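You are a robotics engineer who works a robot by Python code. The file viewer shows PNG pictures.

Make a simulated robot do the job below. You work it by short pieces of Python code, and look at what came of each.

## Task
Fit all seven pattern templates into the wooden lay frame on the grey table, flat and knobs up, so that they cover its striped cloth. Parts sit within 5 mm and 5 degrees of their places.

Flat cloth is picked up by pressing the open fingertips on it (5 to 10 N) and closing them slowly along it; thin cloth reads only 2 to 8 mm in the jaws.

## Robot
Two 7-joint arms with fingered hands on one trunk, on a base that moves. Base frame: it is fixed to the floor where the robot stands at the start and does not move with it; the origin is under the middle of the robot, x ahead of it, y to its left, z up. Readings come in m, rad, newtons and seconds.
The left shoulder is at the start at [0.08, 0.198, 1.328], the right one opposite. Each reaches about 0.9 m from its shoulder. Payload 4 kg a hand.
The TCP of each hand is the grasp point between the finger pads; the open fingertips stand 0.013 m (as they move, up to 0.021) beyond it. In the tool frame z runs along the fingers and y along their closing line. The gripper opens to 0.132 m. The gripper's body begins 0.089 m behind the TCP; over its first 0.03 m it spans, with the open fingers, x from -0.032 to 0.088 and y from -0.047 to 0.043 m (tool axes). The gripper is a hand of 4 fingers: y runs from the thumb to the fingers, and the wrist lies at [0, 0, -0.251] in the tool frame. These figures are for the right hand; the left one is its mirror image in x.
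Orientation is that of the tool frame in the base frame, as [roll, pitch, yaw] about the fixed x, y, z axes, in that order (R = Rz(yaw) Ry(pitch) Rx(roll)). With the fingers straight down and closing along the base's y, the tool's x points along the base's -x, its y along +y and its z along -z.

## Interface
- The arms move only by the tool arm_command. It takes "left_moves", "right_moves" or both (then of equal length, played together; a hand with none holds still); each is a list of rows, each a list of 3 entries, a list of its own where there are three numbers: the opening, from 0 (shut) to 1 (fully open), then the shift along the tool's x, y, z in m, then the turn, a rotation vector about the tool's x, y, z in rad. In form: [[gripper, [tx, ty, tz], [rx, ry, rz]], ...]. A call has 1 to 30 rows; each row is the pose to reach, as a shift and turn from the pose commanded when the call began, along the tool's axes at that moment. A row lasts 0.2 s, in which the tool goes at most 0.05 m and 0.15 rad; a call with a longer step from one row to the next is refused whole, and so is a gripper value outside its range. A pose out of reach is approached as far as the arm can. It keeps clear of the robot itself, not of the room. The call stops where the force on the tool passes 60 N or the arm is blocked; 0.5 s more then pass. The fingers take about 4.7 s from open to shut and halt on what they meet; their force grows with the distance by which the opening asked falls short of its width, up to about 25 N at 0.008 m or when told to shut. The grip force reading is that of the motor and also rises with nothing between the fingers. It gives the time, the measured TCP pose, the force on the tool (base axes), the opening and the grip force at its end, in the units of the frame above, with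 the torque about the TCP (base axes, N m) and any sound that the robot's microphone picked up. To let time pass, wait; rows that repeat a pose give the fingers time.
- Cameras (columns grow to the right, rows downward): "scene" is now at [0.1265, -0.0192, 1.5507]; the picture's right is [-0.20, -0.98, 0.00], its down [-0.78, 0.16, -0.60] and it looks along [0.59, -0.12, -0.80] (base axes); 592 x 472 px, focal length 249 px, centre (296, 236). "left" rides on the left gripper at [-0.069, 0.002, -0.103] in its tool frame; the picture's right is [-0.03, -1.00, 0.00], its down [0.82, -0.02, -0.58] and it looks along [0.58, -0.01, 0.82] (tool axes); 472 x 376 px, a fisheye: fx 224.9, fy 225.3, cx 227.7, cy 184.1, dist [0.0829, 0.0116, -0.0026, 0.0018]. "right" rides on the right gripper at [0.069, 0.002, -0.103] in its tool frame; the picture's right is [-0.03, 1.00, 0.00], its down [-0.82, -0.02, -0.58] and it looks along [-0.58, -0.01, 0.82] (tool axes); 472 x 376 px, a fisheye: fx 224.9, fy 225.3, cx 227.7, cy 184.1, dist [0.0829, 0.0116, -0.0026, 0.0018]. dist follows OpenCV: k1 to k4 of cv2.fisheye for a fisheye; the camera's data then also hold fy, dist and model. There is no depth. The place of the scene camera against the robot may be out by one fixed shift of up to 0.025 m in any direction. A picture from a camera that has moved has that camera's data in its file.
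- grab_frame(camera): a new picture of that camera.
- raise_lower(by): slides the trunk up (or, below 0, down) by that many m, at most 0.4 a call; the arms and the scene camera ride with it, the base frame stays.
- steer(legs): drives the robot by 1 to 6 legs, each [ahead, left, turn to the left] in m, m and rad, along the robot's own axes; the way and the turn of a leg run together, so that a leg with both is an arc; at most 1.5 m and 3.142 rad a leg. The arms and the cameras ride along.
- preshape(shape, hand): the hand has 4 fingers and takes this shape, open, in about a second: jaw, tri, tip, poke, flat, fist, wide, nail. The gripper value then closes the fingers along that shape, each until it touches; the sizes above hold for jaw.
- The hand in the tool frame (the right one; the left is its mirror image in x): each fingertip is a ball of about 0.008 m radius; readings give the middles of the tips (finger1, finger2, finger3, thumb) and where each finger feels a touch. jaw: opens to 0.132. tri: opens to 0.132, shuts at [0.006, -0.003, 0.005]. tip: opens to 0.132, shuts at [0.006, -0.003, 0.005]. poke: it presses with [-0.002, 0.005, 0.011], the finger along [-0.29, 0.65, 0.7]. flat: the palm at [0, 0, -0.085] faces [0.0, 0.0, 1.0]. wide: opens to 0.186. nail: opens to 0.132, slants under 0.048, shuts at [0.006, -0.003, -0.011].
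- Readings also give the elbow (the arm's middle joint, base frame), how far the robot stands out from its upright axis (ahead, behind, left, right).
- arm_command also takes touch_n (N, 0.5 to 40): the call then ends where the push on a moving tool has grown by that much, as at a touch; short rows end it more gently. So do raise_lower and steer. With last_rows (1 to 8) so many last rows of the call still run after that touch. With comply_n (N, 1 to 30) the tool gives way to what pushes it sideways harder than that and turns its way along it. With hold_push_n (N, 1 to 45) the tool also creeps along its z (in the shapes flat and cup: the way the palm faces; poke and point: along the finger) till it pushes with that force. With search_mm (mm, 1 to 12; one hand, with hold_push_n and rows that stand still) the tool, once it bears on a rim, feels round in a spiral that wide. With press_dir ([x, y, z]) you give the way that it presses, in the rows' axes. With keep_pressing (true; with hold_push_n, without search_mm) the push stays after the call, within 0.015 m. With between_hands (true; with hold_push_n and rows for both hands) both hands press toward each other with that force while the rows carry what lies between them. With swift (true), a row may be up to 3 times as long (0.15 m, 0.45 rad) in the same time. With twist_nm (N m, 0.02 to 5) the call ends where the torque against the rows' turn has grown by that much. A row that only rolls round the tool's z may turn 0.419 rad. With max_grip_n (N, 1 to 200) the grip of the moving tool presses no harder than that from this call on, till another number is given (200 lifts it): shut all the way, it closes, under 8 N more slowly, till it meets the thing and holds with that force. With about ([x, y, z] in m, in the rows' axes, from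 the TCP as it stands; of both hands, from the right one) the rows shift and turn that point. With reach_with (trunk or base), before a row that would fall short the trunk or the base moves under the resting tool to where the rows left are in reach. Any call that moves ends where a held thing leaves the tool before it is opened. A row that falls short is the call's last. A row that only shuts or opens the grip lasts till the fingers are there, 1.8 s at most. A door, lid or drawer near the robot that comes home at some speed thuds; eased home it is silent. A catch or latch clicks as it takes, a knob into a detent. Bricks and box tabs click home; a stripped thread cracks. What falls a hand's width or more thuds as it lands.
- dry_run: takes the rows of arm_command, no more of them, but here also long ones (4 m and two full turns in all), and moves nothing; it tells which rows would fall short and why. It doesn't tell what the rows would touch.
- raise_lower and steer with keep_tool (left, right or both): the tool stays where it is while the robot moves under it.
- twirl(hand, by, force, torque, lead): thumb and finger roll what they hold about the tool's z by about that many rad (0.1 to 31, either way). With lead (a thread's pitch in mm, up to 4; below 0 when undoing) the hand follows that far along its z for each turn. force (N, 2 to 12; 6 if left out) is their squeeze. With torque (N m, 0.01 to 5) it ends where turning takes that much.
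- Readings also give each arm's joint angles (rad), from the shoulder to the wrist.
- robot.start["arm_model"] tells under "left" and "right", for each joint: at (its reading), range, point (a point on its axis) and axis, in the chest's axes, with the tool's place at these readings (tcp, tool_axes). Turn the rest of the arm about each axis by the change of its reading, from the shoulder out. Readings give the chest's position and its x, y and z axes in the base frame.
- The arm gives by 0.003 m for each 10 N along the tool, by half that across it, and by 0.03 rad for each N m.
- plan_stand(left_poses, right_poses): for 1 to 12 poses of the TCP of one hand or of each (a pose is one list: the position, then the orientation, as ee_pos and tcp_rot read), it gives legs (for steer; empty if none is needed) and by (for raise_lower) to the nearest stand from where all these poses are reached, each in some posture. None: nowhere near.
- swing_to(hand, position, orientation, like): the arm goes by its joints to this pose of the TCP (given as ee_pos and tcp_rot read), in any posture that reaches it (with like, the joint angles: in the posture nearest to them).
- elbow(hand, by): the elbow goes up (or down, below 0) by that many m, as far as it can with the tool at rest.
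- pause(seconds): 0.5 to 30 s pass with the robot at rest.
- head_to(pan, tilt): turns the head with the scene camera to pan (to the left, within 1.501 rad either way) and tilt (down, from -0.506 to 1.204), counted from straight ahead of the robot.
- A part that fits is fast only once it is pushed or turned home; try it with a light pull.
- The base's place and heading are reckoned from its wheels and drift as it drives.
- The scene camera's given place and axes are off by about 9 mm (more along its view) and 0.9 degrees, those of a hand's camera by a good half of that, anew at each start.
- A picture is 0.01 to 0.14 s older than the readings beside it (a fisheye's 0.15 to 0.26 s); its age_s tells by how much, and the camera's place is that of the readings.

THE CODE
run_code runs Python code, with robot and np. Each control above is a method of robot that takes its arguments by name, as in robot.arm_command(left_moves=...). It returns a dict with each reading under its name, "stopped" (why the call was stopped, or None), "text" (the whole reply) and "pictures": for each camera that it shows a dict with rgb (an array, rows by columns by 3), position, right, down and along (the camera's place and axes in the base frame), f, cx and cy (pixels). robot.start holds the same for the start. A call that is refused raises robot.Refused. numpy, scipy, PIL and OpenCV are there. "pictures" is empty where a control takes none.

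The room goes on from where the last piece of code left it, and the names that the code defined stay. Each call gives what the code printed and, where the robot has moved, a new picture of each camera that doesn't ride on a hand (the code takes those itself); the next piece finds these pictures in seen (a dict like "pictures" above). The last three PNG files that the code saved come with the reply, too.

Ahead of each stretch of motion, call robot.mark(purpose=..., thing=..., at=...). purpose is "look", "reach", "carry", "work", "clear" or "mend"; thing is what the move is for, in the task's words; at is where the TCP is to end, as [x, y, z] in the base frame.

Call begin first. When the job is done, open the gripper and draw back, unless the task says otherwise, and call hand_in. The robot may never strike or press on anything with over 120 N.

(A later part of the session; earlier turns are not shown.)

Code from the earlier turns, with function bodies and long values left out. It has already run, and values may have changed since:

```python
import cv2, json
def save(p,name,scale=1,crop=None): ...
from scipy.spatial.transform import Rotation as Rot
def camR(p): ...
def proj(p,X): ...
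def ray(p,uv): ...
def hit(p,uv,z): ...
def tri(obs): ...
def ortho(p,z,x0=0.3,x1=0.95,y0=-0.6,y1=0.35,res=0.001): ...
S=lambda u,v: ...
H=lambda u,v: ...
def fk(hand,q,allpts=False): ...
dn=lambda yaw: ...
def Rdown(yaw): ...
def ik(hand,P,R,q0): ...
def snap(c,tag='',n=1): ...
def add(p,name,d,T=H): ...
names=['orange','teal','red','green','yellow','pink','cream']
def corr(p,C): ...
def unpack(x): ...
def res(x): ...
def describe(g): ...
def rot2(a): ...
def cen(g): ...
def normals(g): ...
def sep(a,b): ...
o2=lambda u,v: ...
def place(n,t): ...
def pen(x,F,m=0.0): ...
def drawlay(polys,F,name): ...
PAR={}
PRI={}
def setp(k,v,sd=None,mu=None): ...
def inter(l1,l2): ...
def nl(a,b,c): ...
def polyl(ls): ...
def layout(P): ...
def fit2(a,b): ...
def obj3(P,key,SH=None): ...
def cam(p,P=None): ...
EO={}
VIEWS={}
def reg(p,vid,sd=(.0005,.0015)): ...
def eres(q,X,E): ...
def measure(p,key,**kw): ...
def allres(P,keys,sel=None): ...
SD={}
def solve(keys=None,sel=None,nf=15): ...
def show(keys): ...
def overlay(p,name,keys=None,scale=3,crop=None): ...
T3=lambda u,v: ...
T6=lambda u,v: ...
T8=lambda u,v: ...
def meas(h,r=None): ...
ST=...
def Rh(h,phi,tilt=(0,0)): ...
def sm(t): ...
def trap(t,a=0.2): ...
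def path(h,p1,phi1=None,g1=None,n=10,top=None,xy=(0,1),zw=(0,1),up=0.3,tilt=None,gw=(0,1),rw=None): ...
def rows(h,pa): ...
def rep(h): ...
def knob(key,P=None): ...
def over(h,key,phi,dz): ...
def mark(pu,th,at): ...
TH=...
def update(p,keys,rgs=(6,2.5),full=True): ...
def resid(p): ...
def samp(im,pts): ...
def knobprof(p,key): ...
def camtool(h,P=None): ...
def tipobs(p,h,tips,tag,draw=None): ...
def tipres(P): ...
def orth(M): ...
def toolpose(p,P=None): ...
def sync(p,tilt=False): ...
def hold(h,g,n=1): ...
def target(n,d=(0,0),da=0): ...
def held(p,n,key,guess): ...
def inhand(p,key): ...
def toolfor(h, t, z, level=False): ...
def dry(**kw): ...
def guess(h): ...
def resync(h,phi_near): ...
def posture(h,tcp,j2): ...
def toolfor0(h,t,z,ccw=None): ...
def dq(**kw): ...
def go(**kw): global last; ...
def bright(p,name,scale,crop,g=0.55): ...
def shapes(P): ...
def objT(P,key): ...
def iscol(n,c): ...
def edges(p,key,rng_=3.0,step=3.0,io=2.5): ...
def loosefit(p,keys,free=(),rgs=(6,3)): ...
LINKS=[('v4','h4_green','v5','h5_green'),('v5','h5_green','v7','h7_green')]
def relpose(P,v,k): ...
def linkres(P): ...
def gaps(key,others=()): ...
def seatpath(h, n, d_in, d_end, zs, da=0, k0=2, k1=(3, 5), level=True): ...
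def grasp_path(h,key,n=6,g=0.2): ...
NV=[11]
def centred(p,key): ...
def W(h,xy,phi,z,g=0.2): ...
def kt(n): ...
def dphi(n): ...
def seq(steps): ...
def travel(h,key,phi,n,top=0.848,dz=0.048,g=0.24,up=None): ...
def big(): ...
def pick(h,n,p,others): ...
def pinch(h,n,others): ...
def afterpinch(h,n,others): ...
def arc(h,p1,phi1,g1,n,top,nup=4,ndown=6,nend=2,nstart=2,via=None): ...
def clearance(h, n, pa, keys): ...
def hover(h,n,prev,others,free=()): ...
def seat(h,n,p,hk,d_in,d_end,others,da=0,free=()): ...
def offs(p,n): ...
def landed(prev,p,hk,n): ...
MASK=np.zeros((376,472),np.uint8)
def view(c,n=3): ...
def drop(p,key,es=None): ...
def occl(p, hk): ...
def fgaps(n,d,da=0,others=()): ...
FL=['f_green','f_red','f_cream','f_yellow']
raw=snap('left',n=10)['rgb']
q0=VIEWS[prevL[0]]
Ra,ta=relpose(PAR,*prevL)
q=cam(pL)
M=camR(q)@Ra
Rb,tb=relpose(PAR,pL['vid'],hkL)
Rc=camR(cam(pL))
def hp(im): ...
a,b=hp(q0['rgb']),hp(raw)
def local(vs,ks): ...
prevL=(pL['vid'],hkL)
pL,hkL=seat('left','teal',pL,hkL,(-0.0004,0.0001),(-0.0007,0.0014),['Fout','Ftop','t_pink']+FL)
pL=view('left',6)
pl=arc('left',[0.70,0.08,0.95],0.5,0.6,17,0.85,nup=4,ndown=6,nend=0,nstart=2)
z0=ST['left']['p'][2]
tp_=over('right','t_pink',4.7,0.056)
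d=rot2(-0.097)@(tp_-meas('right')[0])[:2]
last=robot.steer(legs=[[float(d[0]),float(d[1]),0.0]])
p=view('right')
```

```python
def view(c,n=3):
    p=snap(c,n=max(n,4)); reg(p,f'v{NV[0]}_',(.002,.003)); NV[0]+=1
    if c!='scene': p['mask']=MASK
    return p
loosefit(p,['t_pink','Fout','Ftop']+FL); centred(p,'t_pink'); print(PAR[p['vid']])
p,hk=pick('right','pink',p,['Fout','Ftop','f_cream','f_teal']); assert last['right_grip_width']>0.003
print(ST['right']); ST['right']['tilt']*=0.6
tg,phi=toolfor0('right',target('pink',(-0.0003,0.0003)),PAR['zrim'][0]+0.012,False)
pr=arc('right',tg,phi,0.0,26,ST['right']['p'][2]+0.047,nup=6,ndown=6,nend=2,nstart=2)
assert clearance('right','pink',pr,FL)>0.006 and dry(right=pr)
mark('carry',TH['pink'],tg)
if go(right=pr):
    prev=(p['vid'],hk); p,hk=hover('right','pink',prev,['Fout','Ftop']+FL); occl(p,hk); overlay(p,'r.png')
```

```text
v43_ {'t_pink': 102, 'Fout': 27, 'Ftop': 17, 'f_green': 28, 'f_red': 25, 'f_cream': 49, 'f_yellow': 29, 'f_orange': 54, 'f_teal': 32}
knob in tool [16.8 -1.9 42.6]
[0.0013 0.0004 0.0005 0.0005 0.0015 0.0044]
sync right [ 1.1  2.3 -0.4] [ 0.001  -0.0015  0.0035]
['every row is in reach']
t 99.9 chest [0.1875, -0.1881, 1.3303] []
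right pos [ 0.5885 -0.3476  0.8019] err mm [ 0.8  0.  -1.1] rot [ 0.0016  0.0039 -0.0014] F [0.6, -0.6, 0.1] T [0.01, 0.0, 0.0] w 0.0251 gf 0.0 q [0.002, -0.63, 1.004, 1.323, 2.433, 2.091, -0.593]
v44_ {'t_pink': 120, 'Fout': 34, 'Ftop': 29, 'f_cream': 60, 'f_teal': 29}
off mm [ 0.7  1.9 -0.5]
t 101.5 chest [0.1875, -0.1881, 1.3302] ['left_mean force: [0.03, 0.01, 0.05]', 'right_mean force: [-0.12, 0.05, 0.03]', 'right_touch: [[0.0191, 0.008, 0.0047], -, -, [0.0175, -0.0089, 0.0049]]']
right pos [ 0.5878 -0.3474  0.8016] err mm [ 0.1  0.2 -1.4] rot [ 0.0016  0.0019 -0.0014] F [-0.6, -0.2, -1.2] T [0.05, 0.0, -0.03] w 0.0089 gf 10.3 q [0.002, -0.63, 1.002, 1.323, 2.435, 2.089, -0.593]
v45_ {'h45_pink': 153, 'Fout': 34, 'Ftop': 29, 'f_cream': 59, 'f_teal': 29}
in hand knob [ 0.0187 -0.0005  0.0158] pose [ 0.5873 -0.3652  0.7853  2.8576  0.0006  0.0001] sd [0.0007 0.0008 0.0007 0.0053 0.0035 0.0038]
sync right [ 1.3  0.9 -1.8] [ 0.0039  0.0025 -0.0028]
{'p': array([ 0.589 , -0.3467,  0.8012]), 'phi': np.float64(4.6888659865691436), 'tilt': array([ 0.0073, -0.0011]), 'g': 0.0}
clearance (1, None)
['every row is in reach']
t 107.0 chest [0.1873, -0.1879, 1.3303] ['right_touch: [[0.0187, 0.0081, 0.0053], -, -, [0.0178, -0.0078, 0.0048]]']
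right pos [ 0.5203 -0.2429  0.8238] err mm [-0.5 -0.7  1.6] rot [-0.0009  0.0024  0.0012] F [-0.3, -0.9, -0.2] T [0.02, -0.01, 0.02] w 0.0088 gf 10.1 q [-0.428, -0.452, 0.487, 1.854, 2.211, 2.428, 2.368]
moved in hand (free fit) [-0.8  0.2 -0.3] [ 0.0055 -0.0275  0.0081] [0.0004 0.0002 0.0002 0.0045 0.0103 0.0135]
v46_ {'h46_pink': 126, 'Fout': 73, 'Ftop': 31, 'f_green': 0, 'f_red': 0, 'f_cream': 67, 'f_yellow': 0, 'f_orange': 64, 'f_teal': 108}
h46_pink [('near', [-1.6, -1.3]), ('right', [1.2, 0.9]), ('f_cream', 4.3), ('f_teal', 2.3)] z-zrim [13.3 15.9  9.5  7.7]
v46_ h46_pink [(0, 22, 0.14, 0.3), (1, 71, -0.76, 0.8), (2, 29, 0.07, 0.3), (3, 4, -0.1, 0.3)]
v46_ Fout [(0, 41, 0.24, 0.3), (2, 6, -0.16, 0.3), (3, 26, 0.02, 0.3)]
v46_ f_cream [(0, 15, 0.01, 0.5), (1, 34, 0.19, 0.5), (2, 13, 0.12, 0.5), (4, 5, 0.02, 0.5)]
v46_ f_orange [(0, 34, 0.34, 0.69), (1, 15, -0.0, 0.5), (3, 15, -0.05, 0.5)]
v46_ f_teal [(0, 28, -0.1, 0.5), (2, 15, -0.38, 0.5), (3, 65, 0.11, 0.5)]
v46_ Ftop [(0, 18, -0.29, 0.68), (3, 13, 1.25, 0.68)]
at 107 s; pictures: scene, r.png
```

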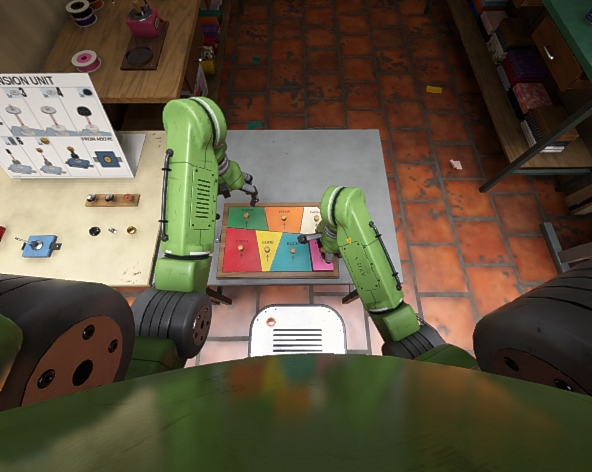

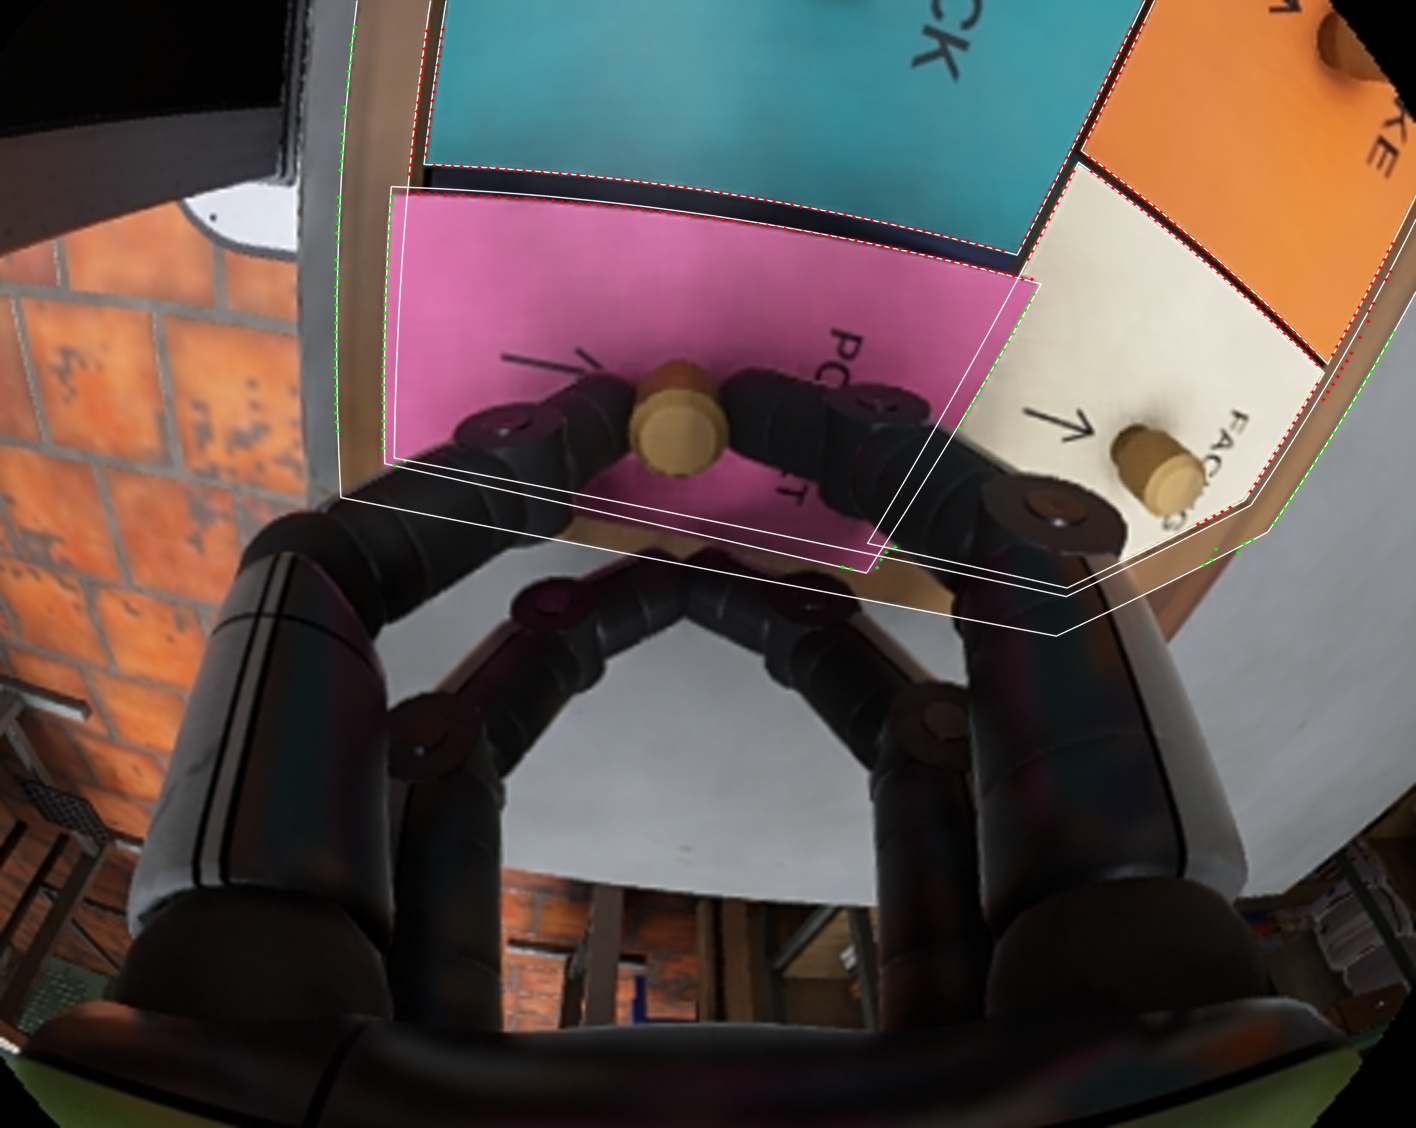

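```python
q0=VIEWS[prev[0]]; print(PAR['t_pink'])
for v in ('v43_','v44_','v45_','v22_','v25_'):
    for (vv,key),E in EO.items():
        if vv==v and 'pink' in key:
            r=eres(cam(VIEWS[v]),obj3(PAR,key),E); print(v,key,[(int(k),int((E[:,0]==k).sum()),np.round(np.percentile(r[E[:,0]==k],[15,50,85]),2).tolist()) for k in np.unique(E[:,0])])
Ra,ta=relpose(PAR,*prev); q=cam(p); M=camR(q)@Ra; PAR[hk]=np.r_[q['position']+camR(q)@ta,np.arctan2(M[1,0],M[0,0]),np.cross([0,0,1],M[:,2])[:2]]
raw=p['rgb']; p['rgb']=(255*(snap('right',n=8)['rgb']/255.)**0.7).astype(np.uint8)
for rg in (3,2): print(measure(p,hk,rng_=rg)); solve([hk,p['vid']],sel=lambda v,k:v==p['vid'])
Rb,tb=relpose(PAR,p['vid'],hk); Rc=camR(cam(p)); print(np.round(Rc@(tb-ta)*1000,1),Rc@Rot.from_matrix(Rb@Ra.T).as_rotvec(),SD[hk]); resid(p); gaps(hk,FL)
overlay(p,'r.png',scale=4,crop=(90,0,400,230)); overlay(q0,'l.png',scale=4,crop=(90,0,400,230))
a,b=hp(q0['rgb']),hp(raw); save(np.stack([a,b,b],2).astype(np.uint8),'k.png',5,(100,30,370,215))
```

```text
[ 0.5856 -0.3654  2.8241]
v43_ t_pink [(0, 13, [-0.08, -0.05, -0.03]), (1, 54, [-0.01, 0.09, 0.18]), (2, 24, [-0.12, -0.06, 0.04]), (3, 11, [-0.16, -0.04, -0.01])]
v44_ t_pink [(0, 12, [-0.07, -0.04, 0.01]), (1, 70, [-0.05, 0.08, 0.18]), (2, 25, [-0.13, -0.05, 0.06]), (3, 13, [-0.15, -0.07, 0.03])]
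v45_ h45_pink [(0, 21, [-0.07, -0.0, 0.06]), (1, 71, [-0.07, 0.05, 0.14]), (2, 30, [-0.08, -0.0, 0.08]), (3, 31, [-0.18, -0.01, 0.24])]
v22_ t_pink [(0, 8, [-0.06, -0.01, 0.02]), (1, 22, [-0.03, 0.03, 0.06]), (2, 25, [0.08, 0.09, 0.12]), (3, 27, [-0.09, -0.04, -0.01])]
v25_ t_pink [(1, 15, [-0.06, -0.01, 0.03]), (2, 30, [-0.02, 0.02, 0.05]), (3, 28, [-0.05, 0.0, 0.04])]
138
140
[-0.3  0.2  0.1] [-0.0076 -0.0113  0.008 ] [0.0003 0.0002 0.0003 0.0045 0.0072 0.0121]
v46_ h46_pink [(0, 22, -0.01, 0.3), (1, 71, 0.0, 0.8), (2, 30, 0.01, 0.3), (3, 17, 0.01, 0.3)]
v46_ Fout [(0, 41, 0.24, 0.3), (2, 6, -0.17, 0.3), (3, 26, 0.01, 0.3)]
v46_ f_cream [(0, 15, 0.0, 0.5), (1, 34, 0.2, 0.5), (2, 12, 0.11, 0.5), (4, 5, 0.02, 0.5)]
v46_ f_orange [(0, 34, 0.33, 0.69), (1, 15, -0.02, 0.5), (3, 15, -0.05, 0.5)]
v46_ f_teal [(0, 28, -0.1, 0.5), (2, 15, -0.38, 0.5), (3, 65, 0.13, 0.5)]
v46_ Ftop [(0, 17, -0.29, 0.68), (3, 13, 1.24, 0.68)]
h46_pink [('near', [-0.3, 0.2]), ('right', [1.3, 0.3]), ('f_cream', 2.7), ('f_teal', 2.2)] z-zrim [13.3 13.  12.3 12.6]
at 107 s; pictures: r.png, l.png, k.png
```

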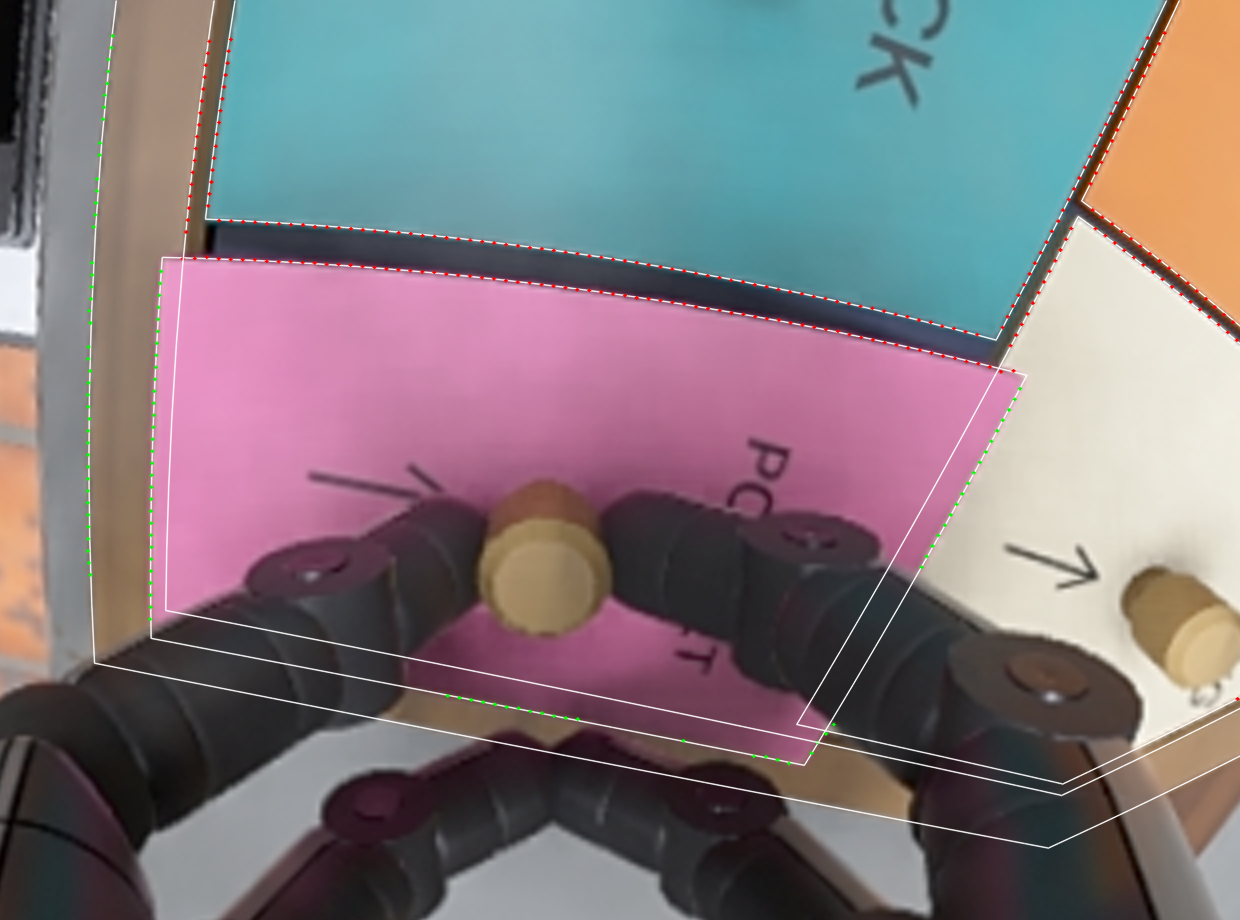

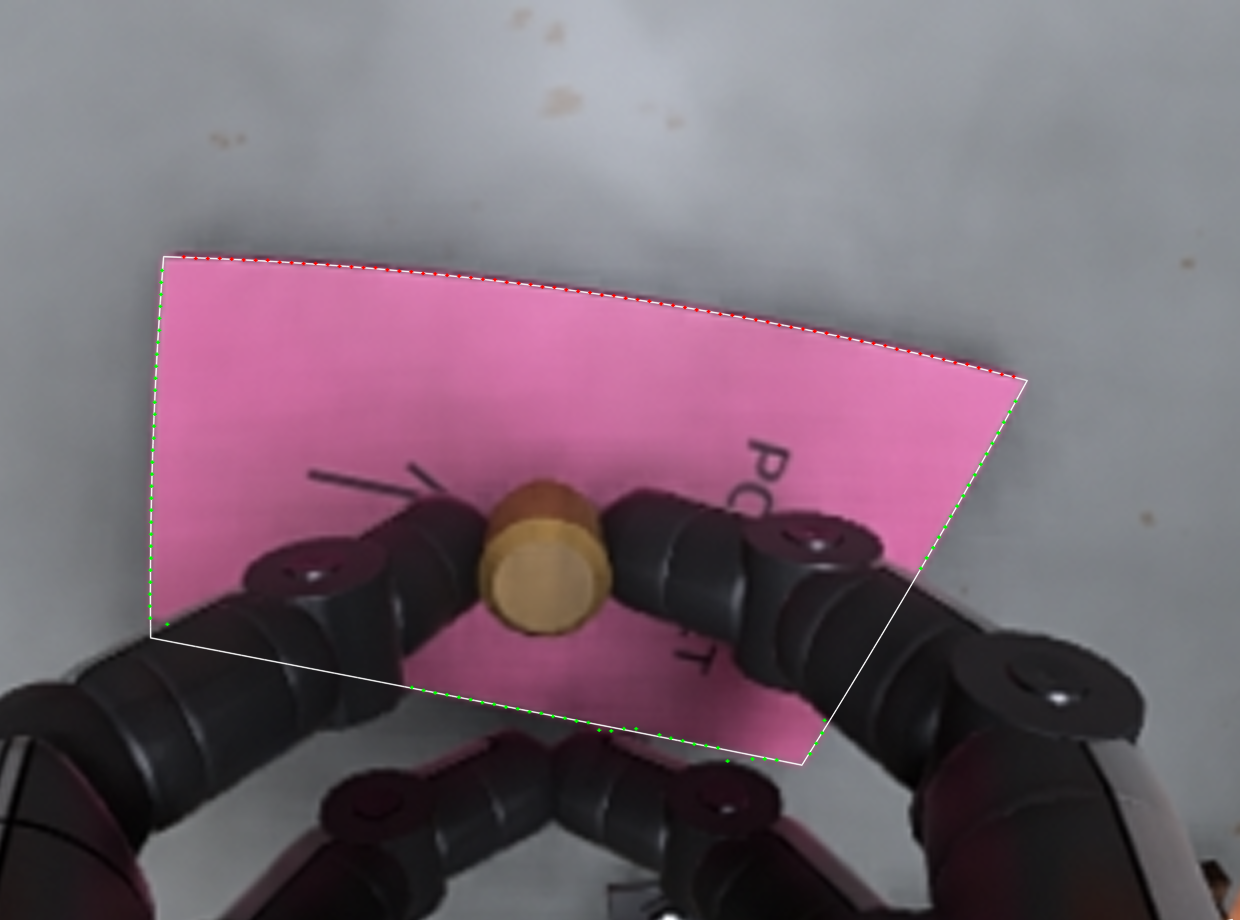

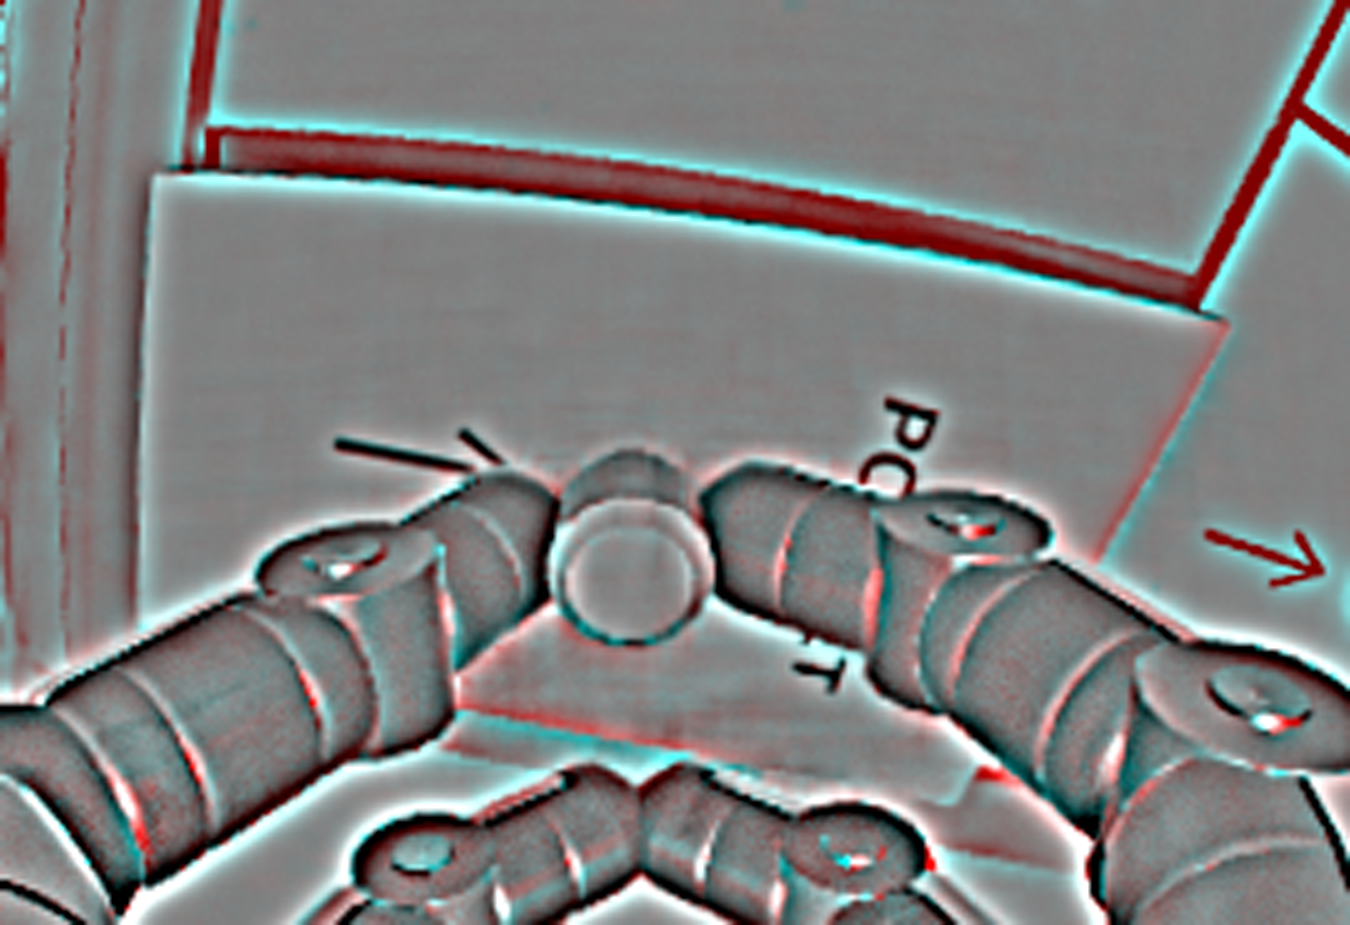

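```python
drop(p,'Ftop',[3]); LINKS.append((*prev,p['vid'],hk)); local([prev[0],p['vid']],[prev[1],hk,'f_teal']); gaps(hk,FL); gaps('f_teal',FL); fgaps('pink',(-0.0003,0.0002),0,FL)
prev=(p['vid'],hk); p,hk=seat('right','pink',p,hk,(-0.0003,0.0002),(-0.0002,0.0003),['Fout','Ftop']+FL); bright(p,'r.png',3,None,0.7)
```

```text
(np.float64(111.21772019810274), 1215)
h46_pink [('near', [-0.0, 0.4]), ('right', [1.0, 0.2]), ('f_cream', 2.4), ('f_teal', 2.6)] z-zrim [12.8 12.7 12.8 12.9]
f_teal [('near', [0.7, 0.6]), ('f_cream', 2.5), ('f_yellow', 0.2), ('f_orange', 1.8)] z-zrim [-1. -1. -1. -1.]
f0_pink [('near', [0.7, 0.7]), ('right', [1.2, 1.2]), ('f_cream', 2.2), ('f_teal', 2.5)] z-zrim [-1. -1. -1. -1.]
in hand knob [ 0.0189 -0.0005  0.0157] pose [ 0.515  -0.225   0.8073  0.1101 -0.0015  0.0013] sd [0.0002 0.0002 0.0002 0.0036 0.0052 0.0061]
sync right [-0.2 -0.8  0.8] [-0.0034  0.0029  0.0025]
[[  0.3   0.5  -5.3]
 [  0.4   0.6 -13. ]] -0.0076612715413877375 [ 0.0011 -0.0009]
['every row is in reach']
t 109.6 chest [0.1874, -0.1879, 1.3302] ['right_touch: [[0.0196, 0.0075, 0.0051], -, -, [0.0186, -0.0079, 0.0049]]', "stopped in row 10 (right hand): the force on the tool changed by as much as was asked; the commanded pose now lies on the row's line, as far along as the tool got"]
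right pos [ 0.5204 -0.2411  0.8091] err mm [0. 0. 0.] rot [-0.  0. -0.] F [0.2, -0.1, -0.5] T [0.0, -0.02, 0.01] w 0.0089 gf 9.8 q [-0.431, -0.433, 0.435, 1.852, 2.265, 2.346, 2.438]
moved in hand (free fit) [-0.4 -0.2 -0.3] [ 0.0052 -0.0017  0.002 ] [0.0005 0.0002 0.0004 0.0049 0.0131 0.0159]
v47_ {'h47_pink': 123, 'Fout': 75, 'Ftop': 55, 'f_green': 0, 'f_red': 0, 'f_cream': 85, 'f_yellow': 0, 'f_orange': 57, 'f_teal': 118}
h47_pink [('near', [-0.6, -0.7]), ('right', [1.3, 1.7]), ('f_cream', 3.6), ('f_teal', 2.1)] z-zrim [-0.7  2.  -4.5 -6.5]
v47_ h47_pink [(0, 18, 0.02, 0.3), (1, 71, -0.65, 0.8), (2, 29, 0.07, 0.3), (3, 5, -0.18, 0.3)]
v47_ Fout [(0, 48, -0.02, 0.3), (2, 8, -0.15, 0.3), (3, 19, -0.06, 0.3)]
v47_ f_cream [(0, 16, -0.02, 0.5), (1, 35, 0.14, 0.5), (2, 28, -0.02, 0.5), (4, 6, 0.04, 0.5)]
v47_ f_orange [(0, 36, 0.18, 0.52), (1, 6, -0.11, 0.5), (3, 15, -0.09, 0.5)]
v47_ f_teal [(0, 30, -0.12, 0.5), (2, 16, 0.06, 0.5), (3, 72, -0.0, 0.5)]
v47_ Ftop [(0, 44, 0.01, 0.68), (3, 11, 1.41, 0.68)]
at 110 s; pictures: scene, r.png
```

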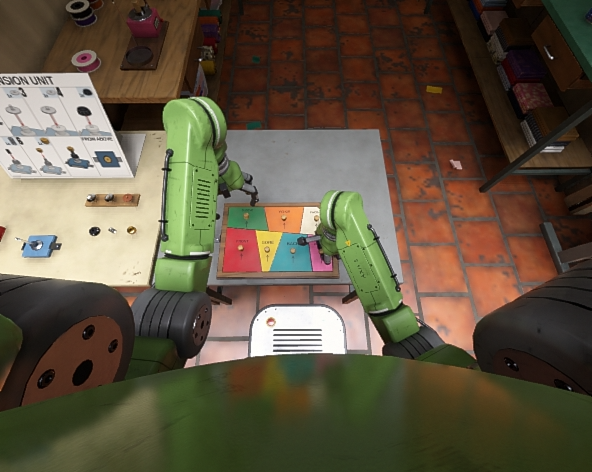

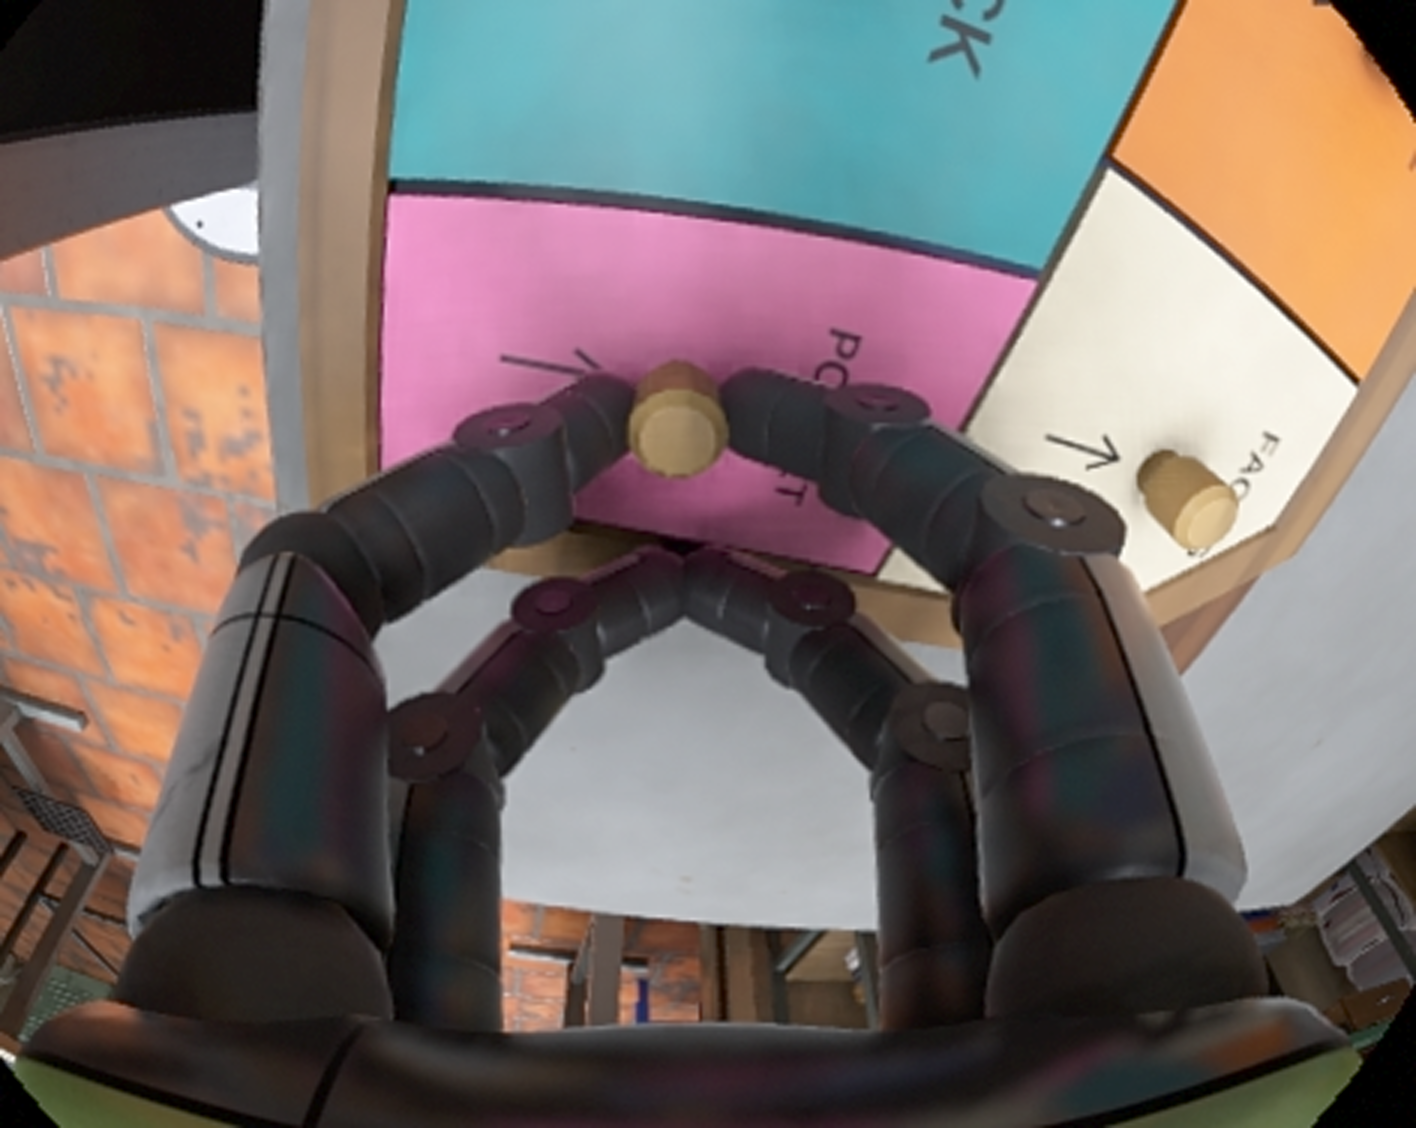

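```python
end=[0.60,-0.32,0.95]
mark('clear',TH['pink'],end); go(right=hold('right',0.22))
setp('f_pink',target('pink'),[.005,.005,.05]); FL.append('f_pink')
p=view('right',6); p['rgb']=(255*(p['rgb']/255.)**0.7).astype(np.uint8); loosefit(p,['Fout']+FL,['f_pink'],rgs=(3,2.5,2)); gaps('f_pink',FL); resid(p); vs=[p['vid']]
pr=arc('right',end,ST['right']['phi'],0.6,14,0.85,nup=4,ndown=6,nend=0,nstart=2); z0=ST['right']['p'][2]
for i,w in enumerate(pr): t=(i+1)/14; w['p'][2]=z0+0.03*sm((i+1)/4)+(0.95-0.03-z0)*sm(t); w['g']=0.22+0.38*np.clip((i-3)/9,0,1)
assert dry(right=pr); go(right=pr)
pS=snap('scene',n=6); pR=snap('right',n=6); pL=snap('left',n=6)
save(pS,'s.png',7,(200,185,360,295)); bright(pR,'r.png',3,None,0.8); bright(pL,'l.png',3,None,0.8)
```

```text
t 110.9 chest [0.1873, -0.1879, 1.3303] ['left_mean force: [-0.05, 0.0, -0.04]', 'right_mean force: [0.26, -0.18, 0.41]']
right pos [ 0.5202 -0.241   0.8088] err mm [-0.2  0.1 -0.3] rot [ 0.0003 -0.0009  0.    ] F [-0.5, -0.4, 0.3] T [-0.03, -0.03, 0.0] w 0.0284 gf 0.1 q [-0.431, -0.431, 0.433, 1.852, 2.267, 2.344, 2.44]
v48_ {'Fout': 70, 'f_green': 0, 'f_red': 0, 'f_cream': 87, 'f_yellow': 0, 'f_orange': 38, 'f_teal': 118, 'f_pink': 118}
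f_pink [('near', [0.9, 1.0]), ('right', [1.3, 1.2]), ('f_cream', 1.9), ('f_teal', 2.5)] z-zrim [-1. -1. -1. -1.]
v48_ Fout [(0, 42, -0.08, 0.3), (2, 9, -0.1, 0.3), (3, 19, 0.0, 0.3)]
v48_ f_cream [(0, 16, 0.02, 0.5), (1, 35, 0.2, 0.5), (2, 28, 0.11, 0.5), (4, 8, 0.12, 0.5)]
v48_ f_orange [(0, 17, 0.29, 0.55), (1, 6, 0.0, 0.5), (3, 15, -0.09, 0.5)]
v48_ f_teal [(0, 30, -0.0, 0.5), (2, 16, 0.12, 0.5), (3, 72, -0.03, 0.5)]
v48_ f_pink [(0, 12, 0.06, 0.5), (1, 71, 0.26, 0.8), (2, 23, 0.05, 0.5), (3, 12, 0.14, 0.5)]
['every row is in reach']
t 114.2 chest [0.1877, -0.188, 1.3303] []
right pos [ 0.5993 -0.3209  0.9497] err mm [-0.7 -0.9 -0.3] rot [ 0.0011 -0.0002 -0.001 ] F [-0.6, -0.4, -0.1] T [0.0, -0.01, -0.02] w 0.0787 gf 0.0 q [-0.08, -0.641, 1.316, 1.395, 1.829, 2.88, 1.646]
at 114 s; pictures: scene, s.png, r.png, l.png
```

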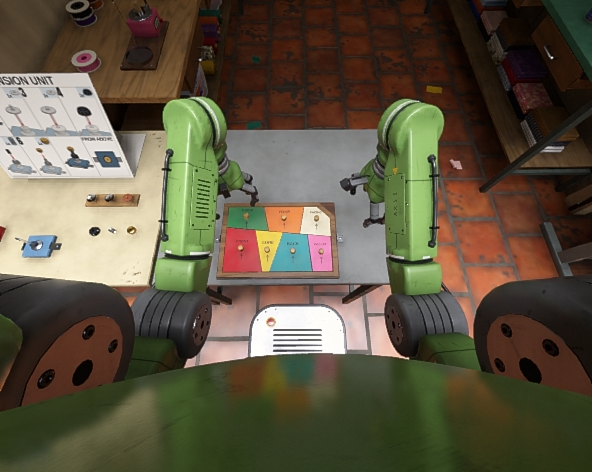

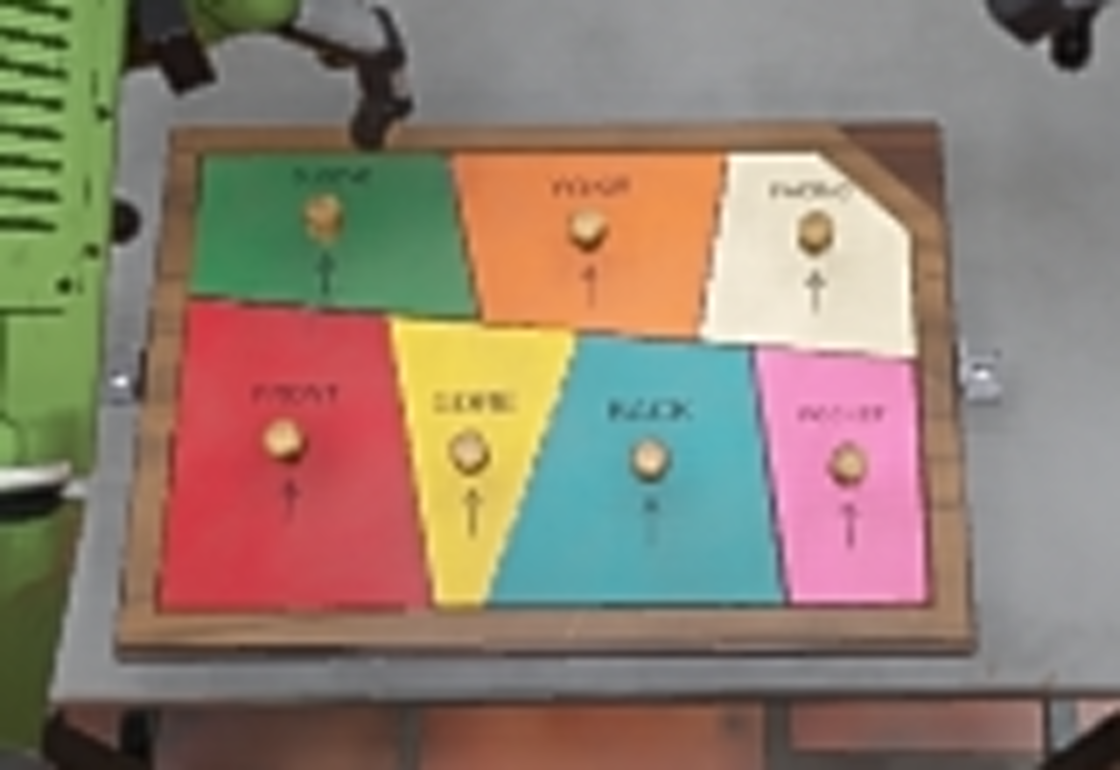

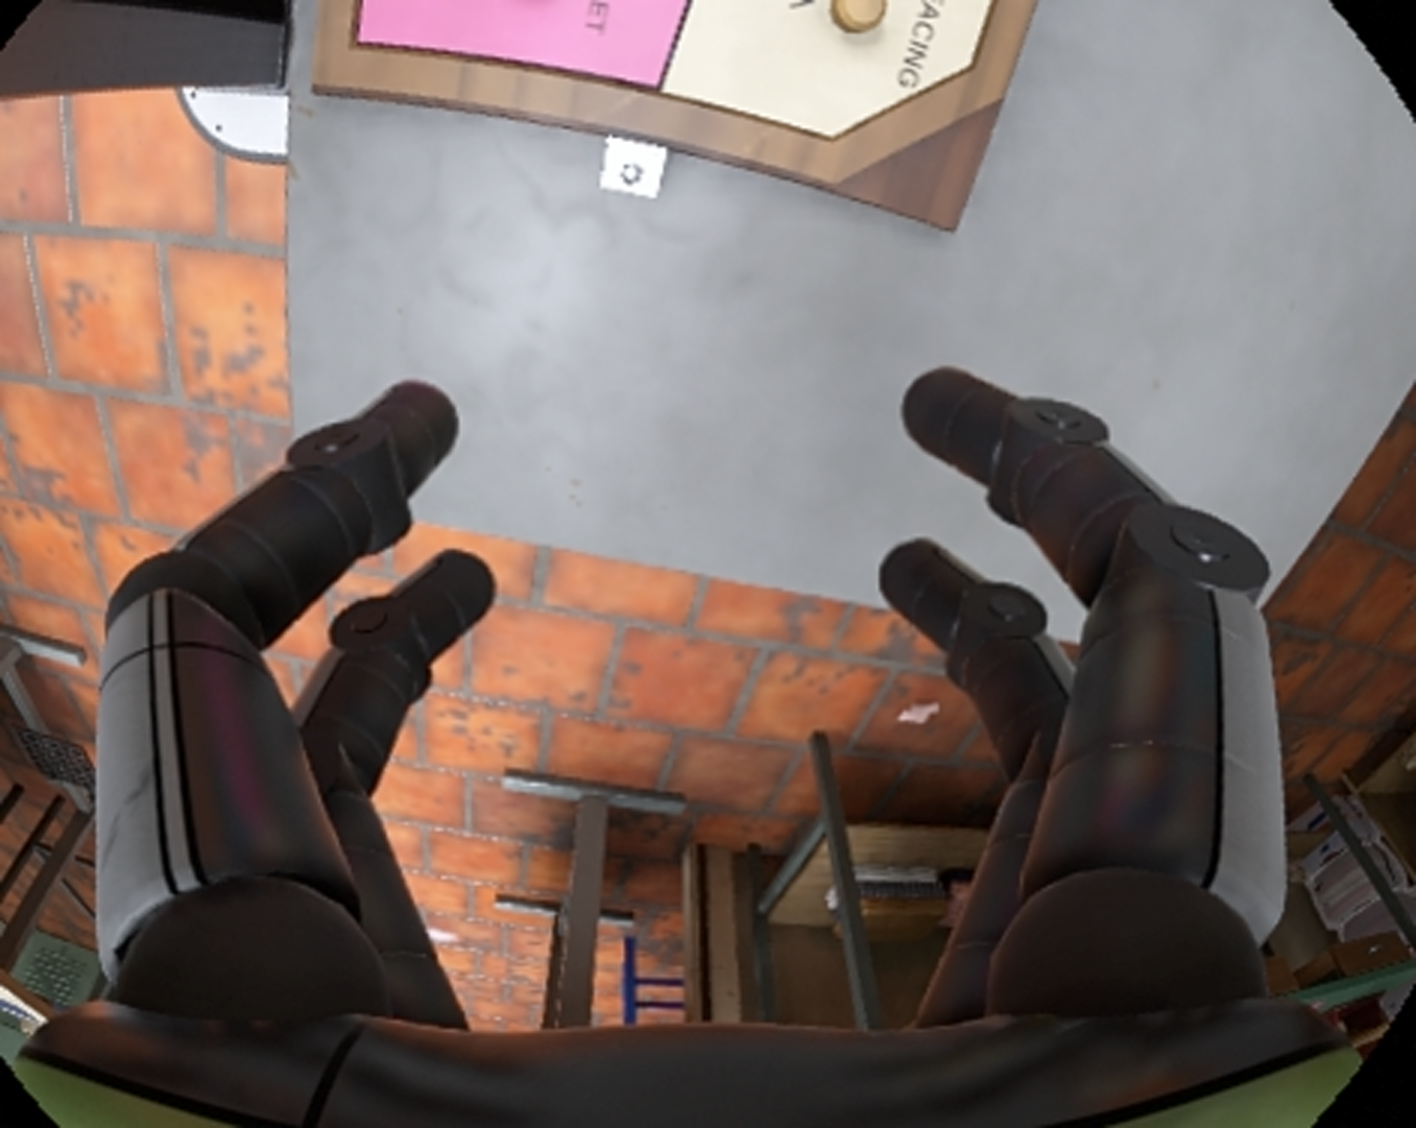

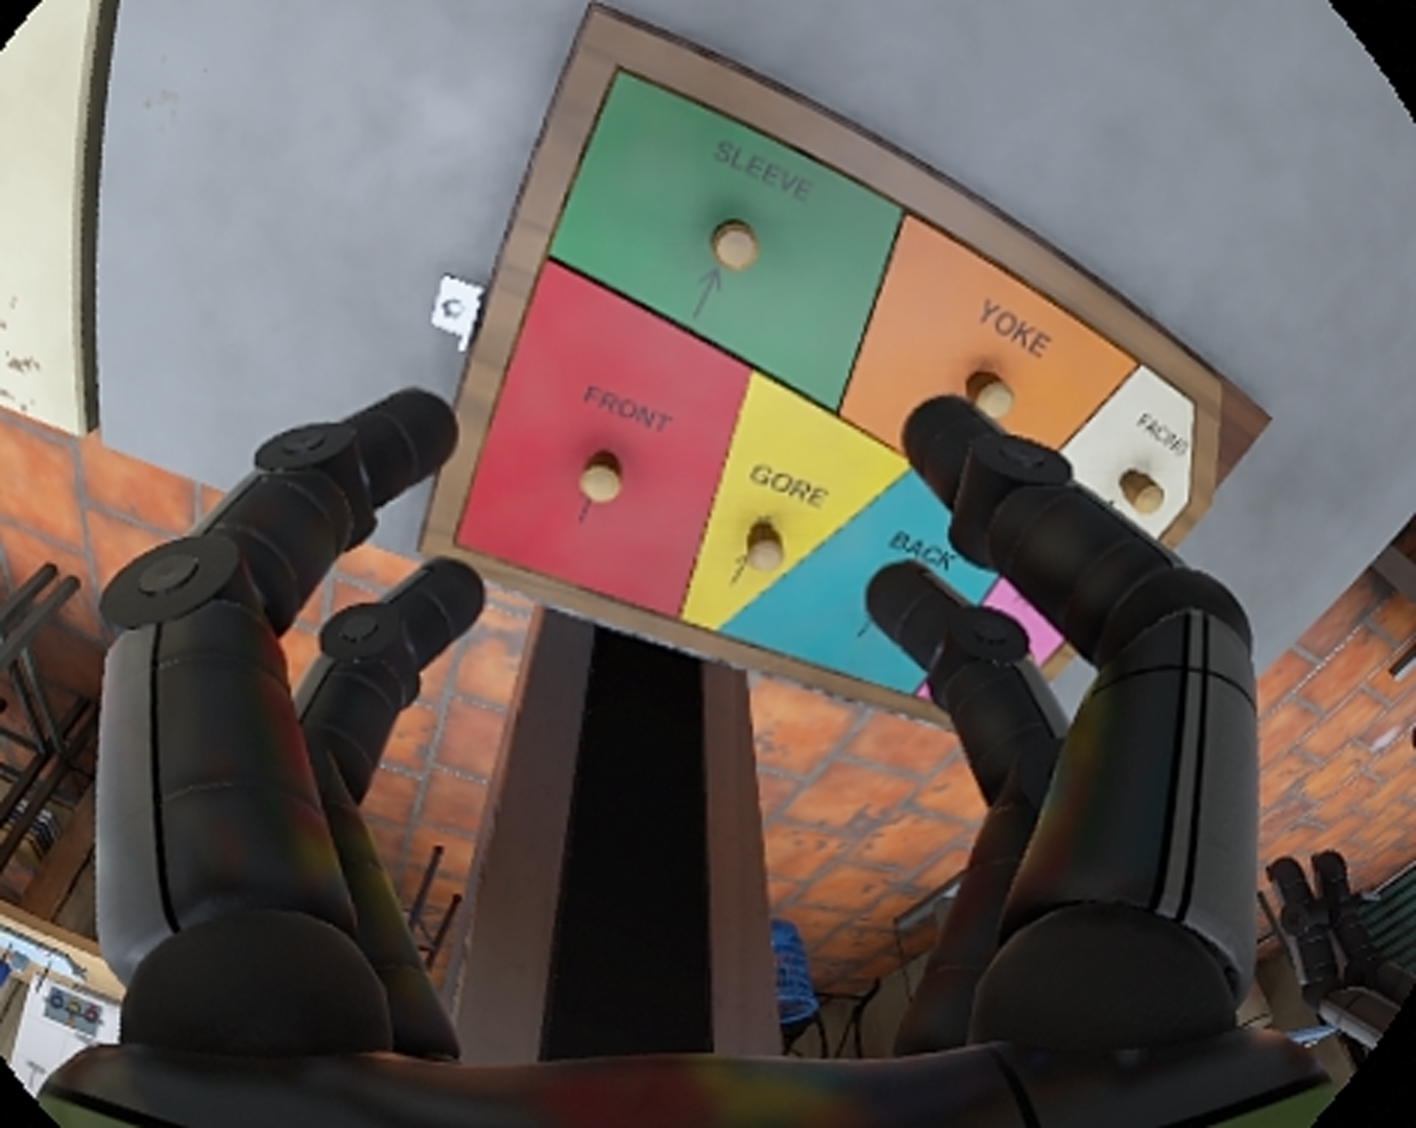

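```python
for q,v in ((pL,'vL'),(pR,'vR')): reg(q,v,(.003,.004)); loosefit(q,['Fout']+FL,rgs=(5,2.5,2)); vs.append(v)
solve(vs+FL,sel=lambda v,k:v in vs,nf=8)
for n in names:
    d=PAR['f_'+n]-target(n); print(n,'off %.1f mm, %.2f deg'%(np.linalg.norm(d[:2])*1000,np.degrees(d[2])))
```

```text
vL {'Fout': 187, 'f_green': 110, 'f_red': 106, 'f_cream': 31, 'f_yellow': 75, 'f_orange': 52, 'f_teal': 57, 'f_pink': 8}
vR {'Fout': 82, 'f_green': 0, 'f_red': 0, 'f_cream': 44, 'f_yellow': 0, 'f_orange': 0, 'f_teal': 0, 'f_pink': 40}
orange off 0.5 mm, -0.15 deg
teal off 1.8 mm, -0.16 deg
red off 0.7 mm, 0.09 deg
green off 1.4 mm, 0.04 deg
yellow off 1.7 mm, 0.50 deg
pink off 0.4 mm, 0.00 deg
cream off 1.1 mm, -0.06 deg
at 114 s; pictures: none, as the robot has not moved
```

Request:
hand_in()

```text
Handed in.
```

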